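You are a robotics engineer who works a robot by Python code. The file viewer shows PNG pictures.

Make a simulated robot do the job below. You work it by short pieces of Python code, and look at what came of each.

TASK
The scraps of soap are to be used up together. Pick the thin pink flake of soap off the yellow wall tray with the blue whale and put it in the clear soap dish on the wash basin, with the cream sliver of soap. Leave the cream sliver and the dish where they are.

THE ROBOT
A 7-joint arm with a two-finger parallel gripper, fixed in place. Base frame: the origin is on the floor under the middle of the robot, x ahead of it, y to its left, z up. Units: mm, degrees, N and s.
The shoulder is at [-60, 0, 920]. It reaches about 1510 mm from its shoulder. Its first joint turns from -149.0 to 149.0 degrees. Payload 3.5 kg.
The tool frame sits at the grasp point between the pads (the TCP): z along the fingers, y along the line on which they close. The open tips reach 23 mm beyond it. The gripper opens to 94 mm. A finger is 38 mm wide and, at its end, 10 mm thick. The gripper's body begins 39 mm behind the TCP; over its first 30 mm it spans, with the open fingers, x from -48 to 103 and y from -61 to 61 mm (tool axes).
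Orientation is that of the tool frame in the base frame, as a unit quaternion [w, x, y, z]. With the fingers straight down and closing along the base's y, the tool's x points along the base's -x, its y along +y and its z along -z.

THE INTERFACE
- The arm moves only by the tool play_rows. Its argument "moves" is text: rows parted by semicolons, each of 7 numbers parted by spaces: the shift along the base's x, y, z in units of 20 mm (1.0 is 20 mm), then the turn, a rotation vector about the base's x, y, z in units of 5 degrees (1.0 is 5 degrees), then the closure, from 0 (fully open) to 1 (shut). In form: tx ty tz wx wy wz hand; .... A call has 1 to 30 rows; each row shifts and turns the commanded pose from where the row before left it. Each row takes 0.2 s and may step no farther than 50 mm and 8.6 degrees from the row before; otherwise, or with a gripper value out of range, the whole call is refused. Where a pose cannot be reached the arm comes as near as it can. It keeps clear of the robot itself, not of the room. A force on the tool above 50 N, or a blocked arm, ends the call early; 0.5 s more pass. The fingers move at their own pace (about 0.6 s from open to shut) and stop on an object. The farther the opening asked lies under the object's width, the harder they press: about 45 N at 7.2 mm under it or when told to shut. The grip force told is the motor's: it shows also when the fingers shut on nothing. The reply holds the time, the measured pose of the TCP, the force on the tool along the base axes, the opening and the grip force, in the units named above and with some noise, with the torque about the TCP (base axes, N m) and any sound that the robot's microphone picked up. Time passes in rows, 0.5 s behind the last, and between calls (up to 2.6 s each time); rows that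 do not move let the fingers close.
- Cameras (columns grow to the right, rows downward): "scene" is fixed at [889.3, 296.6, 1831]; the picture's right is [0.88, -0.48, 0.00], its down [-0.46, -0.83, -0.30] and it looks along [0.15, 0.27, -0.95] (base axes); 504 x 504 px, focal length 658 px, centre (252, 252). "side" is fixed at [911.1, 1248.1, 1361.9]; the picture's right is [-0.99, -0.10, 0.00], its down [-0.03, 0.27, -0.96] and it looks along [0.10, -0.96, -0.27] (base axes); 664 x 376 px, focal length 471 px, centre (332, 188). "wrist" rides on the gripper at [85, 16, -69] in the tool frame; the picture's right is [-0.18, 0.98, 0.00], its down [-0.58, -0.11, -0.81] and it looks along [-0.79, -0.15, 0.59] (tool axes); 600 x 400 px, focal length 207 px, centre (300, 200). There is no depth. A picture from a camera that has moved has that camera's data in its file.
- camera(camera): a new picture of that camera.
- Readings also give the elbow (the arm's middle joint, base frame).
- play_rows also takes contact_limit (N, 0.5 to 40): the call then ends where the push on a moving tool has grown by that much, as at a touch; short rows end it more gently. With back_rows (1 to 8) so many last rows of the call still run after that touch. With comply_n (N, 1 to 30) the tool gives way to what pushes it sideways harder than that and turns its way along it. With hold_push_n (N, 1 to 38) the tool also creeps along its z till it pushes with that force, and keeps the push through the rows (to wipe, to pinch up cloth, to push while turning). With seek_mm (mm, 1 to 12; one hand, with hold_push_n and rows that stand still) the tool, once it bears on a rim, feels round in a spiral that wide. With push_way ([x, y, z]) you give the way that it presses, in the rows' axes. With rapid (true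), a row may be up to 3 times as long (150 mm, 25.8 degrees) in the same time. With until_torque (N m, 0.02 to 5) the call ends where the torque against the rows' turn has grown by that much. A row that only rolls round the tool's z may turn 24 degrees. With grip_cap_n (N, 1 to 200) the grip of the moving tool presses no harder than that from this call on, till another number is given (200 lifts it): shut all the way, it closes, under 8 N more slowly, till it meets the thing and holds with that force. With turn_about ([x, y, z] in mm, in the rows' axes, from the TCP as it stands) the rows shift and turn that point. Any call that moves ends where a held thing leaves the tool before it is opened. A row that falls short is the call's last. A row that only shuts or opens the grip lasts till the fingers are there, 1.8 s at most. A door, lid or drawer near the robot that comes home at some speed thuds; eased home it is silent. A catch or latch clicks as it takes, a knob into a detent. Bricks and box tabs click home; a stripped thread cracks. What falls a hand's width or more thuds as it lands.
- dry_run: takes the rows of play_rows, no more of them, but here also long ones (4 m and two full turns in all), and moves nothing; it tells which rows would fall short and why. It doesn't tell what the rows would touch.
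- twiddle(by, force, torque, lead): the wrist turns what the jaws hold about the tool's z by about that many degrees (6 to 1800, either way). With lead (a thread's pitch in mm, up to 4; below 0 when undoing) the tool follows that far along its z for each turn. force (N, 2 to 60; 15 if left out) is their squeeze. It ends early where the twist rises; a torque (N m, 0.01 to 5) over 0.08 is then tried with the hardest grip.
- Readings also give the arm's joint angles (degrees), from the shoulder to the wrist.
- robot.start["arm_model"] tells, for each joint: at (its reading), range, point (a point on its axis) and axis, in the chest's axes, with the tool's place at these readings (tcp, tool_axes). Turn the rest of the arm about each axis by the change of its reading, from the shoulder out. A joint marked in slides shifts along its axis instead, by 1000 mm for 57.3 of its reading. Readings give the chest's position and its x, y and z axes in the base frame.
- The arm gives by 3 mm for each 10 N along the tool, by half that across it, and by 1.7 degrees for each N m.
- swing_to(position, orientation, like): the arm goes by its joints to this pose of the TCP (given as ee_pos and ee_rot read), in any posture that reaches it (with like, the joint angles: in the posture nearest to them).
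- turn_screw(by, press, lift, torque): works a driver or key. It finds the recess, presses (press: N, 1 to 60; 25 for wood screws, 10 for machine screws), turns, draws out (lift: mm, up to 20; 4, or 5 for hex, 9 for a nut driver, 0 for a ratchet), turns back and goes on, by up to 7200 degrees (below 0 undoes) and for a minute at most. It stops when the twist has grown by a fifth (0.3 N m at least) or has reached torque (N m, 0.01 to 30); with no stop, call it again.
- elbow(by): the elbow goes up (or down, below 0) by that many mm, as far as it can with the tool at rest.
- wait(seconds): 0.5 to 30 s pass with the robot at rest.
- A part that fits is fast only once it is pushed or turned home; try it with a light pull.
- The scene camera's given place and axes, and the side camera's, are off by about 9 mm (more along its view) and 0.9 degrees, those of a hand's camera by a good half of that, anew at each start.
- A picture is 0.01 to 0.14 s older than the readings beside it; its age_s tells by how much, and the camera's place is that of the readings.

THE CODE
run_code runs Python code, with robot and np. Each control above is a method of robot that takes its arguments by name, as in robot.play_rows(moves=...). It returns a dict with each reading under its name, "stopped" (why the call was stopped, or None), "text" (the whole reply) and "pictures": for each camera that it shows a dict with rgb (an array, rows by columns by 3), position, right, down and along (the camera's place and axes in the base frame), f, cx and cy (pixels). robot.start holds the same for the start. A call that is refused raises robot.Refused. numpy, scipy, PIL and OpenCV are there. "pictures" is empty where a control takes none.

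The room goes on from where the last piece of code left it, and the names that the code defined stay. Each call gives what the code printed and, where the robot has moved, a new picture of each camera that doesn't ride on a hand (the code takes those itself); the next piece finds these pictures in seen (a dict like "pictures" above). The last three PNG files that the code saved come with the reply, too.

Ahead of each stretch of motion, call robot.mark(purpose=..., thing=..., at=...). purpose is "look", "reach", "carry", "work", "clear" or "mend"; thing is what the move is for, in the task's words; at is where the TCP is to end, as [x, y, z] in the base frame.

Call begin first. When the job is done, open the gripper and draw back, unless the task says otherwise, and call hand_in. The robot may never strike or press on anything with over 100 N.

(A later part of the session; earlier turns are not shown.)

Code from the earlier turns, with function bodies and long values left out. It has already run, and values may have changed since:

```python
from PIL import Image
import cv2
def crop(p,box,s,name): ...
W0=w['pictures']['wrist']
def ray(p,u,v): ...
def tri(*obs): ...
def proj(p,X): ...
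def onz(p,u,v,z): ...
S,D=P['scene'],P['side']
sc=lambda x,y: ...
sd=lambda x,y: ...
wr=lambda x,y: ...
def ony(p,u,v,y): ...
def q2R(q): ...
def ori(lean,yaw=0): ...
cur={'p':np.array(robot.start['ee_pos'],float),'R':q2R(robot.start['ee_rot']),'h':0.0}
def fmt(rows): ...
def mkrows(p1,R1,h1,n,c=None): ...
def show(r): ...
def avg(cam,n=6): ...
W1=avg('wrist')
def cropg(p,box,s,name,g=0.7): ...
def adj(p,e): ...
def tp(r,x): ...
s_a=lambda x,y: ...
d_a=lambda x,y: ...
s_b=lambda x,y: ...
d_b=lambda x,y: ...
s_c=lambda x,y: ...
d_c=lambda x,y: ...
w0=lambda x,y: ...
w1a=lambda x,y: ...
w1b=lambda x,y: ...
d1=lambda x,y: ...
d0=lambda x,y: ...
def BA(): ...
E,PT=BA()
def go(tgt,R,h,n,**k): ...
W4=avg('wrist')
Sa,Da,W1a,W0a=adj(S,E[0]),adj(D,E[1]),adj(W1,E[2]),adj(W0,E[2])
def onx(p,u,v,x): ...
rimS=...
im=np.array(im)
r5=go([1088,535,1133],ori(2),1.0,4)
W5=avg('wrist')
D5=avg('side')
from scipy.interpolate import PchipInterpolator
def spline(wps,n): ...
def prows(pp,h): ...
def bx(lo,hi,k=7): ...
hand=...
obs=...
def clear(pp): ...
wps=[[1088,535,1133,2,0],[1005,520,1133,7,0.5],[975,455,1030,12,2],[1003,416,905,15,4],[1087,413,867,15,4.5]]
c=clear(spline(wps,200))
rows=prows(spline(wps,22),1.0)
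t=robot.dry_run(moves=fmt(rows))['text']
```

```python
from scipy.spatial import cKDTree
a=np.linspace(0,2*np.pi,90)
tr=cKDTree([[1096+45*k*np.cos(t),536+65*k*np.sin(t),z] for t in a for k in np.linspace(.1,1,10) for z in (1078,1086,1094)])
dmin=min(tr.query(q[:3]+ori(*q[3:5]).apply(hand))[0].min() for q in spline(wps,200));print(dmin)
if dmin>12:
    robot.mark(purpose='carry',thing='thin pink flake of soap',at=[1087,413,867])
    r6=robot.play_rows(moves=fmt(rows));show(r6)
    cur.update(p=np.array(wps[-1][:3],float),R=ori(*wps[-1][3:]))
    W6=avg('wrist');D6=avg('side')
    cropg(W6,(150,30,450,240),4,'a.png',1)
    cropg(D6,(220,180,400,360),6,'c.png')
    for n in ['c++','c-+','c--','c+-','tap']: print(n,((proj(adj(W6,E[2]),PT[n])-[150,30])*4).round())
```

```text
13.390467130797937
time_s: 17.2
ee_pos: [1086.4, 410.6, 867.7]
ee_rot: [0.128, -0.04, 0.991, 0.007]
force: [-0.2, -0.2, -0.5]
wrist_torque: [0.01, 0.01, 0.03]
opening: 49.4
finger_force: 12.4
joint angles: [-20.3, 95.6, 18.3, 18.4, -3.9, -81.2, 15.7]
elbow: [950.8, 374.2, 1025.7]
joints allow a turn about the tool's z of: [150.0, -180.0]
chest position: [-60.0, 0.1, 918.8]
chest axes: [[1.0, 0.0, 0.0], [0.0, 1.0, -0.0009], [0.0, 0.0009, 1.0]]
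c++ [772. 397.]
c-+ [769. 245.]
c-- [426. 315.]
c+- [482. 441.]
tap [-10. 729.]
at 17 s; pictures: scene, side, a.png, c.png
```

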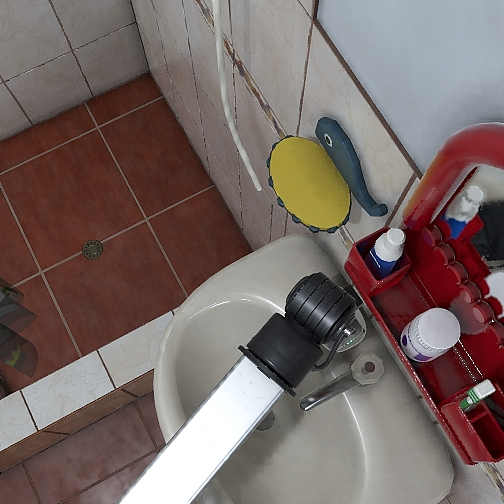

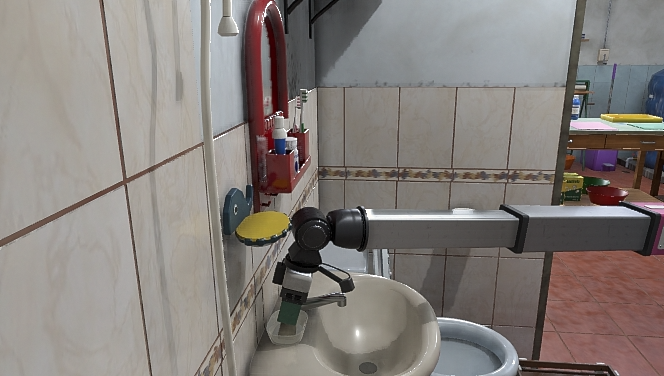

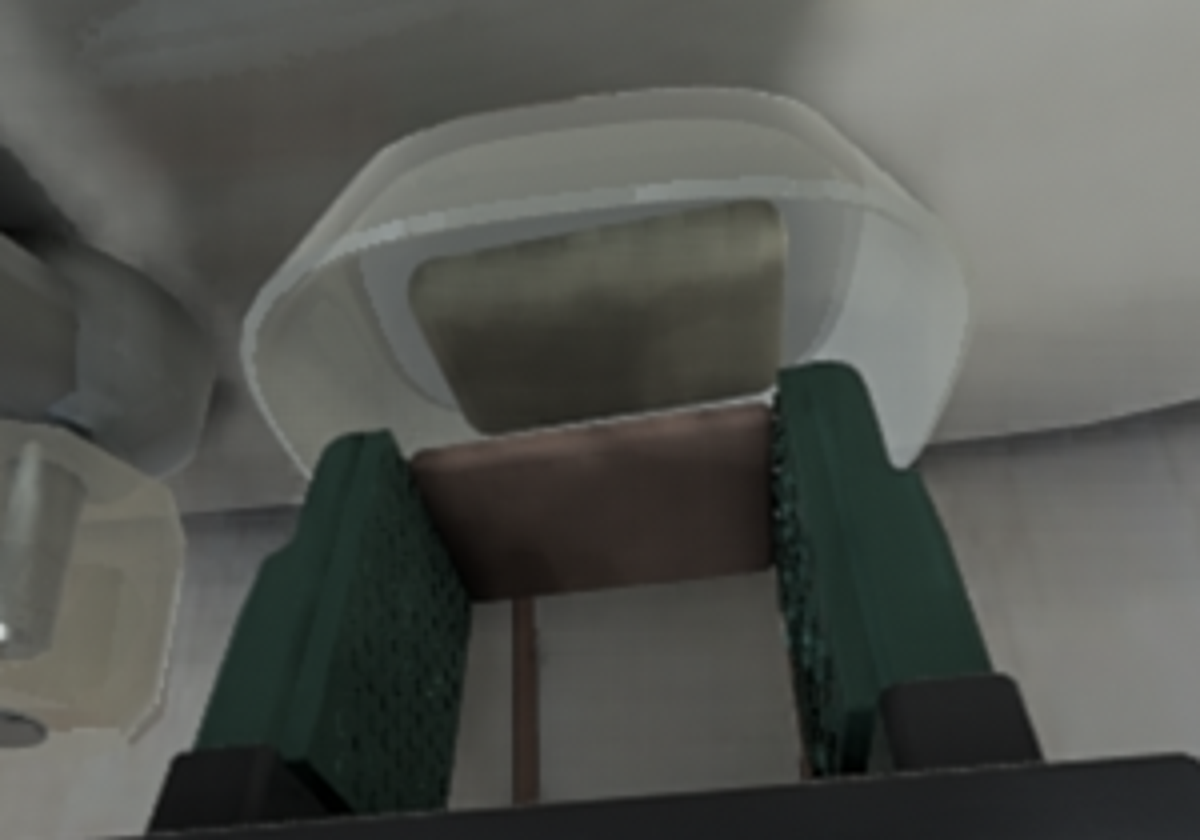

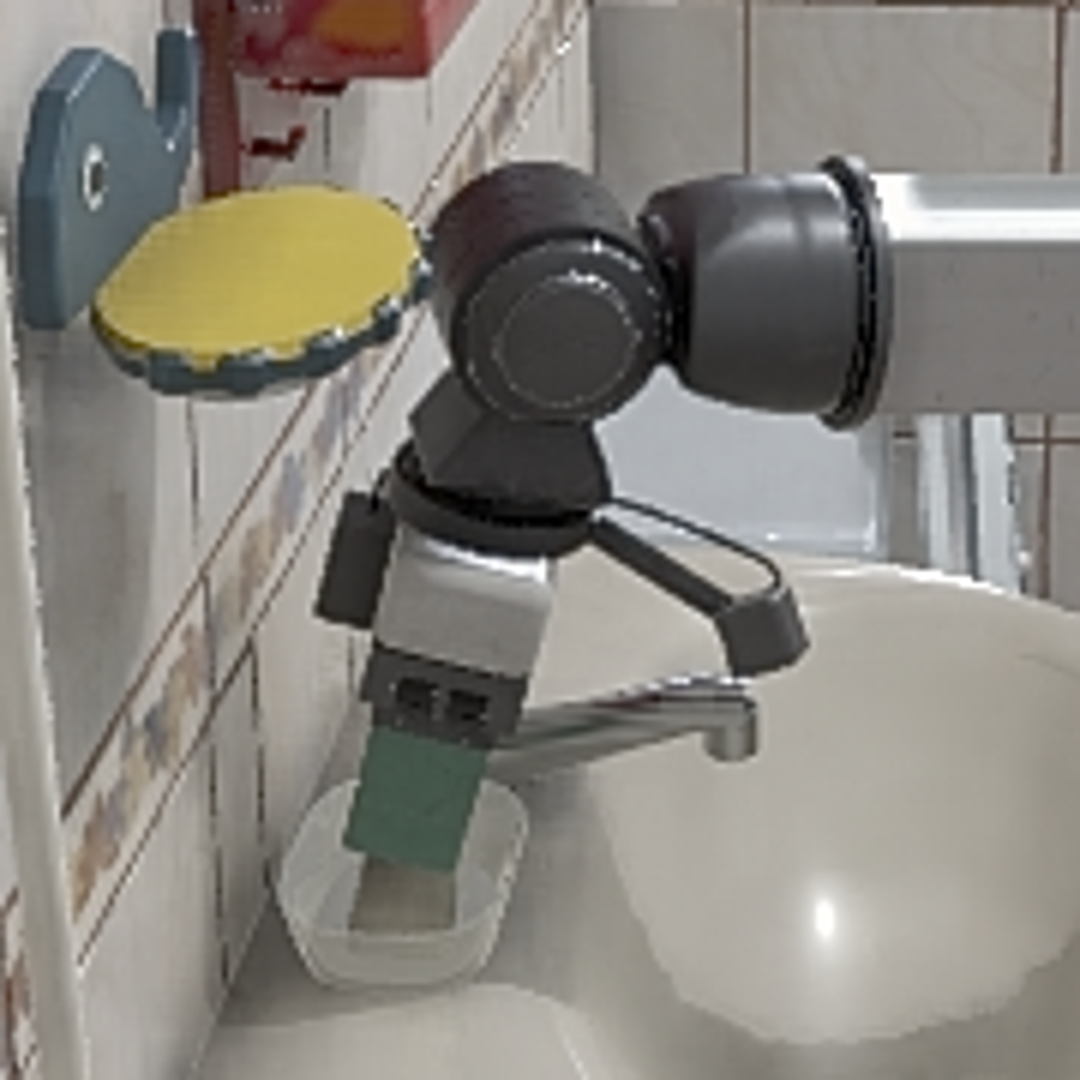

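```python
robot.mark(purpose='carry',thing='thin pink flake of soap',at=[1093,414,838])
r7=go([1093.5,416,843],ori(2,4.5),1.0,6);show(r7)
steps=[1.5,1]+[0.5]*13
r8=robot.play_rows(moves=fmt([[0,0,-s/20,0,0,0,1] for s in steps]),contact_limit=1.5);show(r8)
W8=avg('wrist');D8=avg('side')
cropg(W8,(150,30,450,240),4,'a.png',0.8)
cropg(D8,(240,260,360,360),9,'c.png')
```

```text
time_s: 18.7
ee_pos: [1093.3, 413.5, 842.2]
ee_rot: [0.017, -0.041, 0.999, 0.0]
force: [-0.3, -0.1, 0.2]
wrist_torque: [0.01, -0.01, -0.01]
opening: 49.4
finger_force: 12.0
joint angles: [-19.8, 94.5, 19.5, 19.7, -0.5, -92.7, 15.2]
elbow: [996.5, 381.3, 1007.5]
joints allow a turn about the tool's z of: [150.0, -180.0]
chest position: [-60.0, 0.1, 918.8]
chest axes: [[1.0, 0.0, 0.0], [0.0, 1.0, -0.0009], [0.0, 0.0009, 1.0]]
time_s: 20.7
ee_pos: [1093.3, 414.7, 840.4]
ee_rot: [0.017, -0.041, 0.999, -0.001]
force: [0.5, -1.1, 2.0]
wrist_torque: [-0.04, 0.01, -0.03]
opening: 49.4
finger_force: 12.1
joint angles: [-19.8, 94.4, 19.5, 19.6, -0.5, -92.6, 15.2]
elbow: [993.6, 379.7, 1007.7]
joints allow a turn about the tool's z of: [150.0, -180.0]
chest position: [-60.0, 0.1, 918.8]
chest axes: [[1.0, 0.0, 0.0], [0.0, 1.0, -0.0008], [0.0, 0.0008, 1.0]]
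stopped in row 8: the force on the tool changed by as much as was asked; the commanded pose now lies on the row's line, as far along as the tool got
at 21 s; pictures: scene, side, a.png, c.png
```

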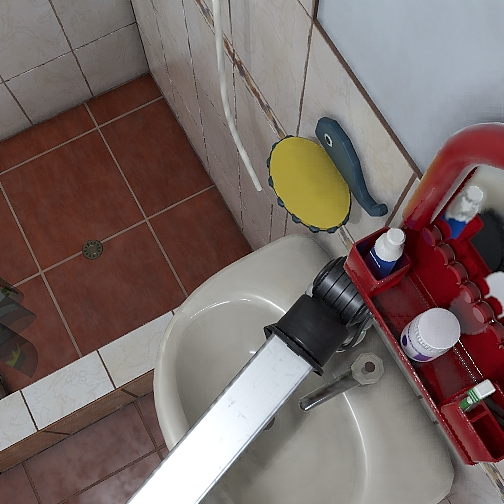

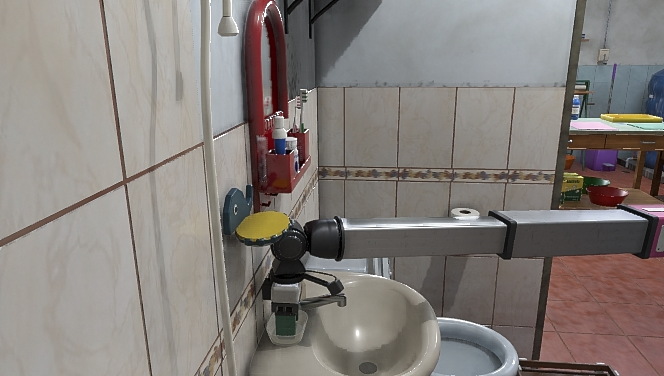

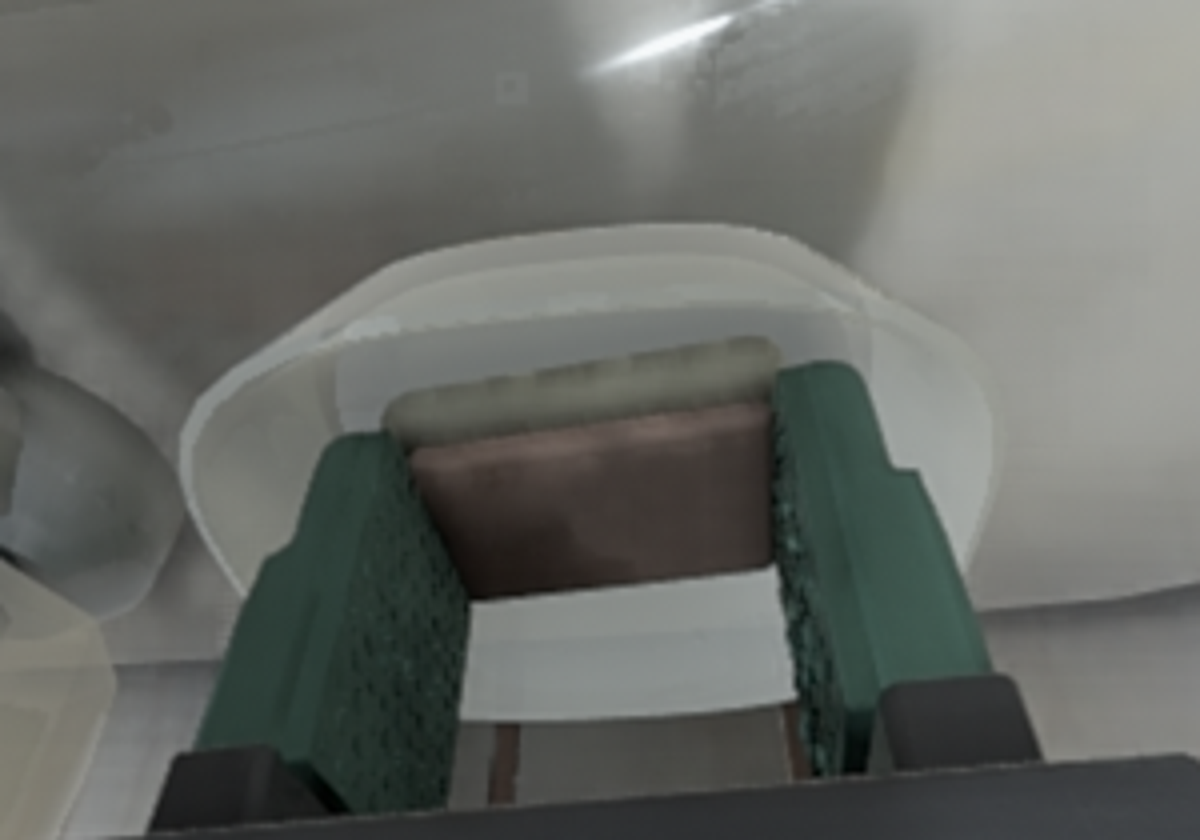

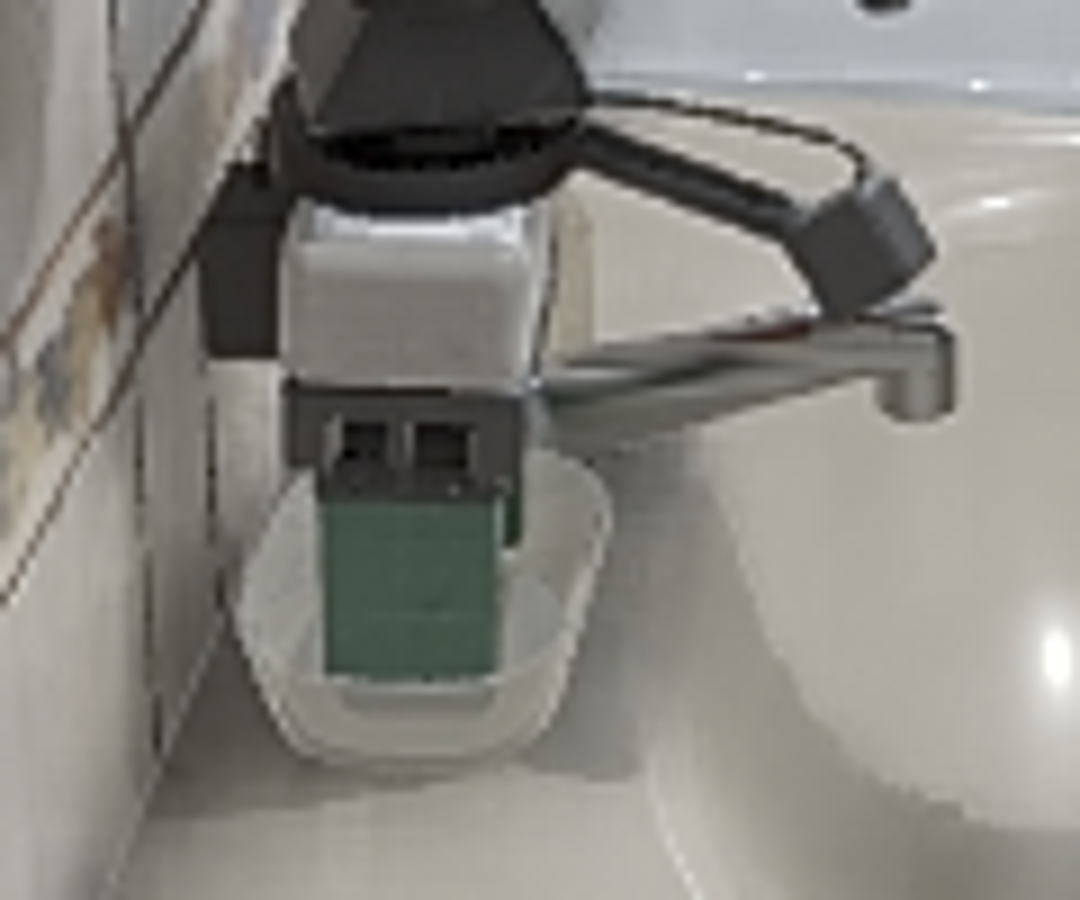

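```python
h=1-57/94
wps=[[1093.5,415,838,2,4.5],[1092,415,853,7,4.5],[1084,414,870,15,4.5],[1030,414,900,15,4.5],[940,430,960,15,4.5]]
print(clear(spline(wps,100)))
out=prows(spline(wps,13),h)
print(np.abs(np.array(out)).max(0),robot.dry_run(moves=fmt(out))['text'])
robot.mark(purpose='clear',thing='thin pink flake of soap',at=wps[-1][:3])
r9=robot.play_rows(moves=fmt([[0,0,0,0,0,0,h]]));print(r9['opening'],r9['force'],r9['stopped'])
W9=avg('wrist',2);cropg(W9,(150,30,450,240),4,'a.png',0.8)
if r9['opening']>54:
    r10=robot.play_rows(moves=fmt(out));show(r10)
    W10=avg('wrist');S10=avg('scene');D10=avg('side')
    cropg(W10,(0,0,600,400),2,'a.png',0.9)
    crop(S10,(285,265,415,425),6,'b.png')
    crop(D10,(250,260,370,360),8,'c.png')
```

```text
{'tray': 5.4, 'shelf': 14.4, 'hooks': 0.6, 'frame': 0.0, 'wall': 7.5, 'tap': 6.0, 'spout': 22.9, 'dish': 0.0}
[1.11258175e+00 1.79914009e-01 7.03060061e-01 1.13313836e-01
 1.43978880e+00 1.59133036e-16 3.93617021e-01] every row is in reach
57.4 [0.7, 0.2, -0.1] None
time_s: 24.4
ee_pos: [938.1, 430.0, 961.7]
ee_rot: [0.132, -0.04, 0.99, 0.007]
force: [-0.7, 0.6, -0.5]
wrist_torque: [-0.01, 0.0, -0.02]
opening: 57.4
finger_force: 0.1
joint angles: [-24.0, 101.3, 15.0, 15.1, -4.7, -86.9, 19.0]
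elbow: [805.0, 387.3, 1108.3]
joints allow a turn about the tool's z of: [150.0, -190.0]
chest position: [-60.1, 0.1, 918.8]
chest axes: [[1.0, 0.0, 0.0001], [0.0, 1.0, -0.0009], [-0.0001, 0.0009, 1.0]]
at 24 s; pictures: scene, side, a.png, b.png, c.png
```

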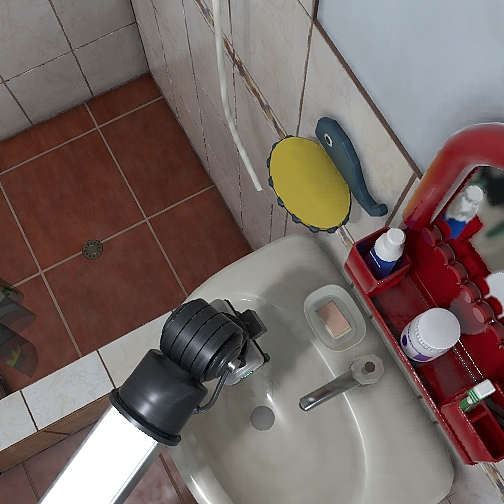

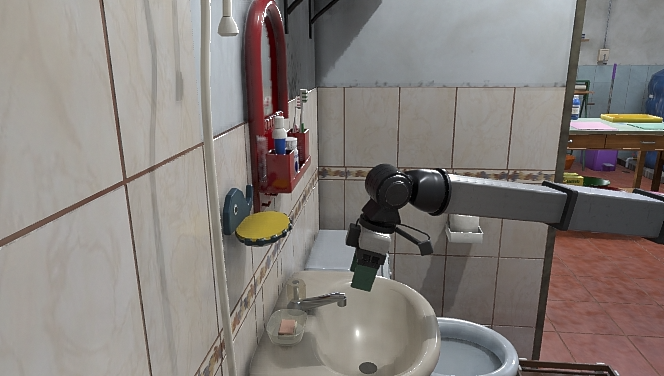

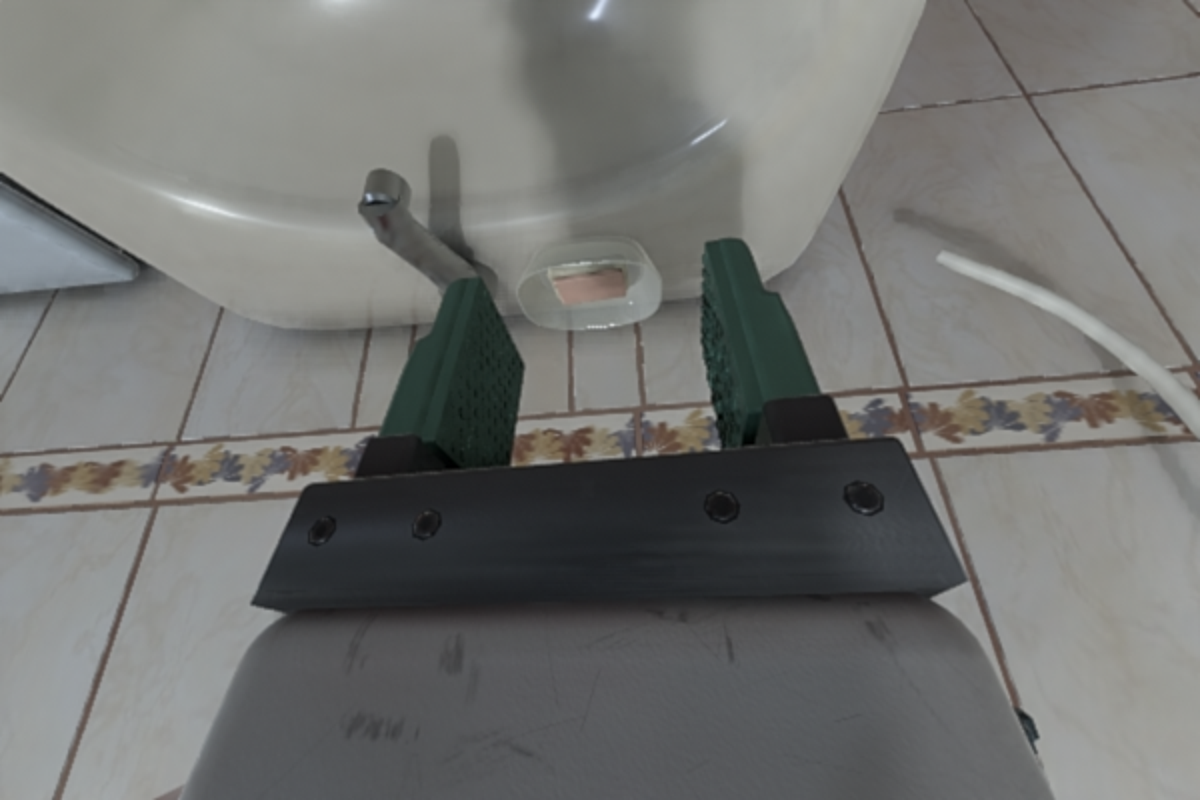

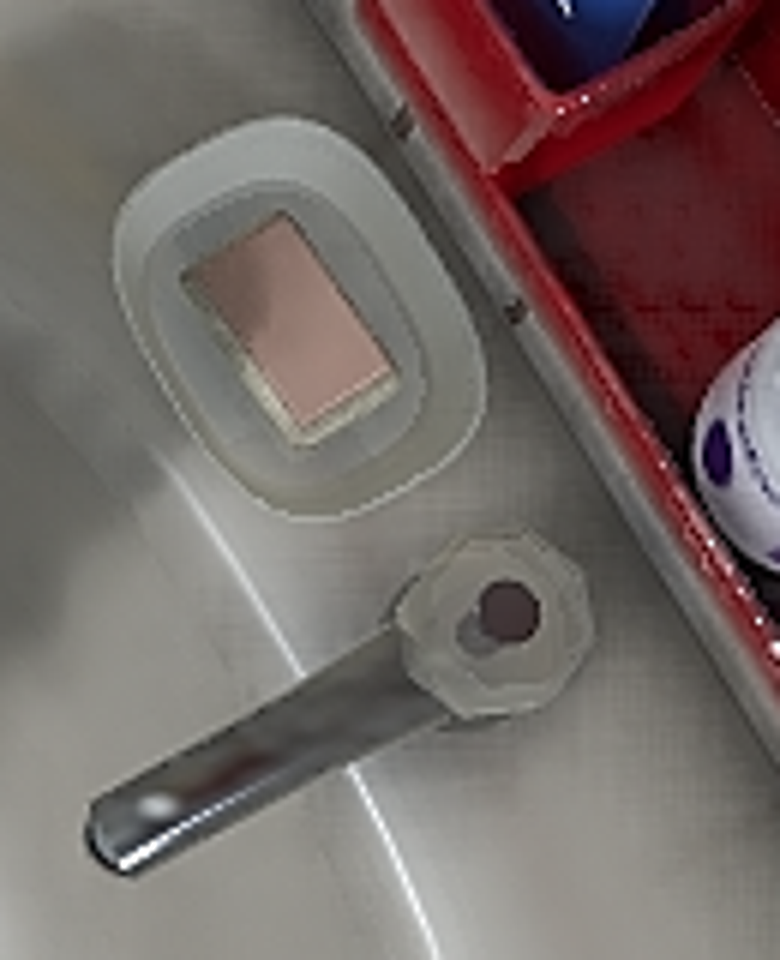

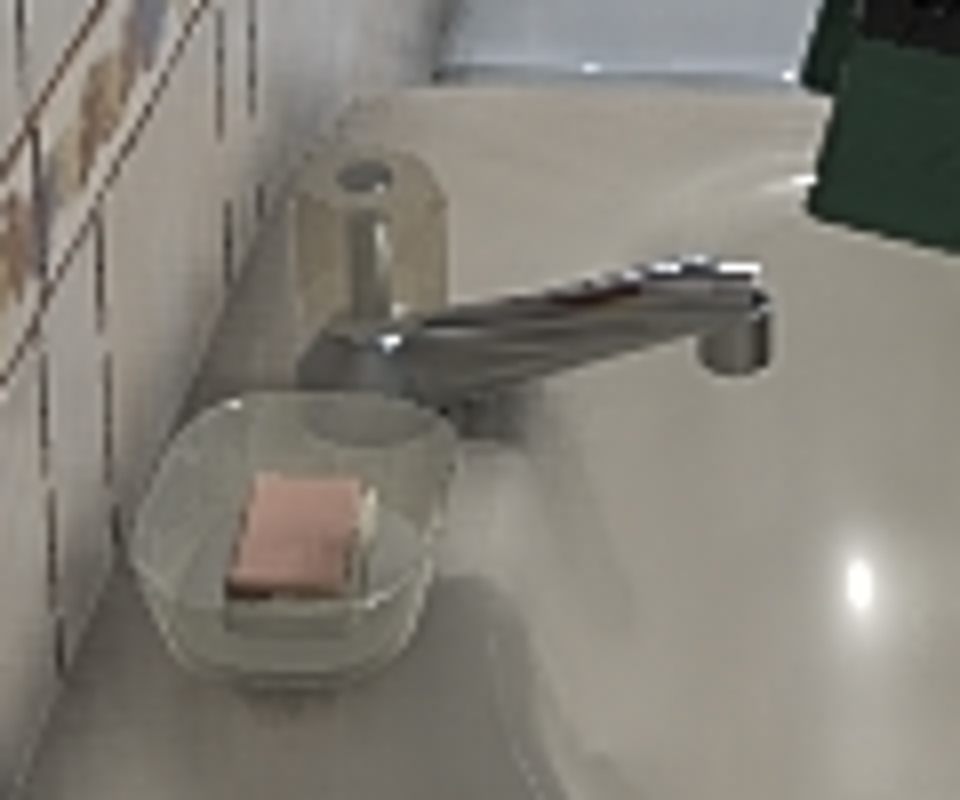

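Request:
hand_in()

```text
Handed in.
```

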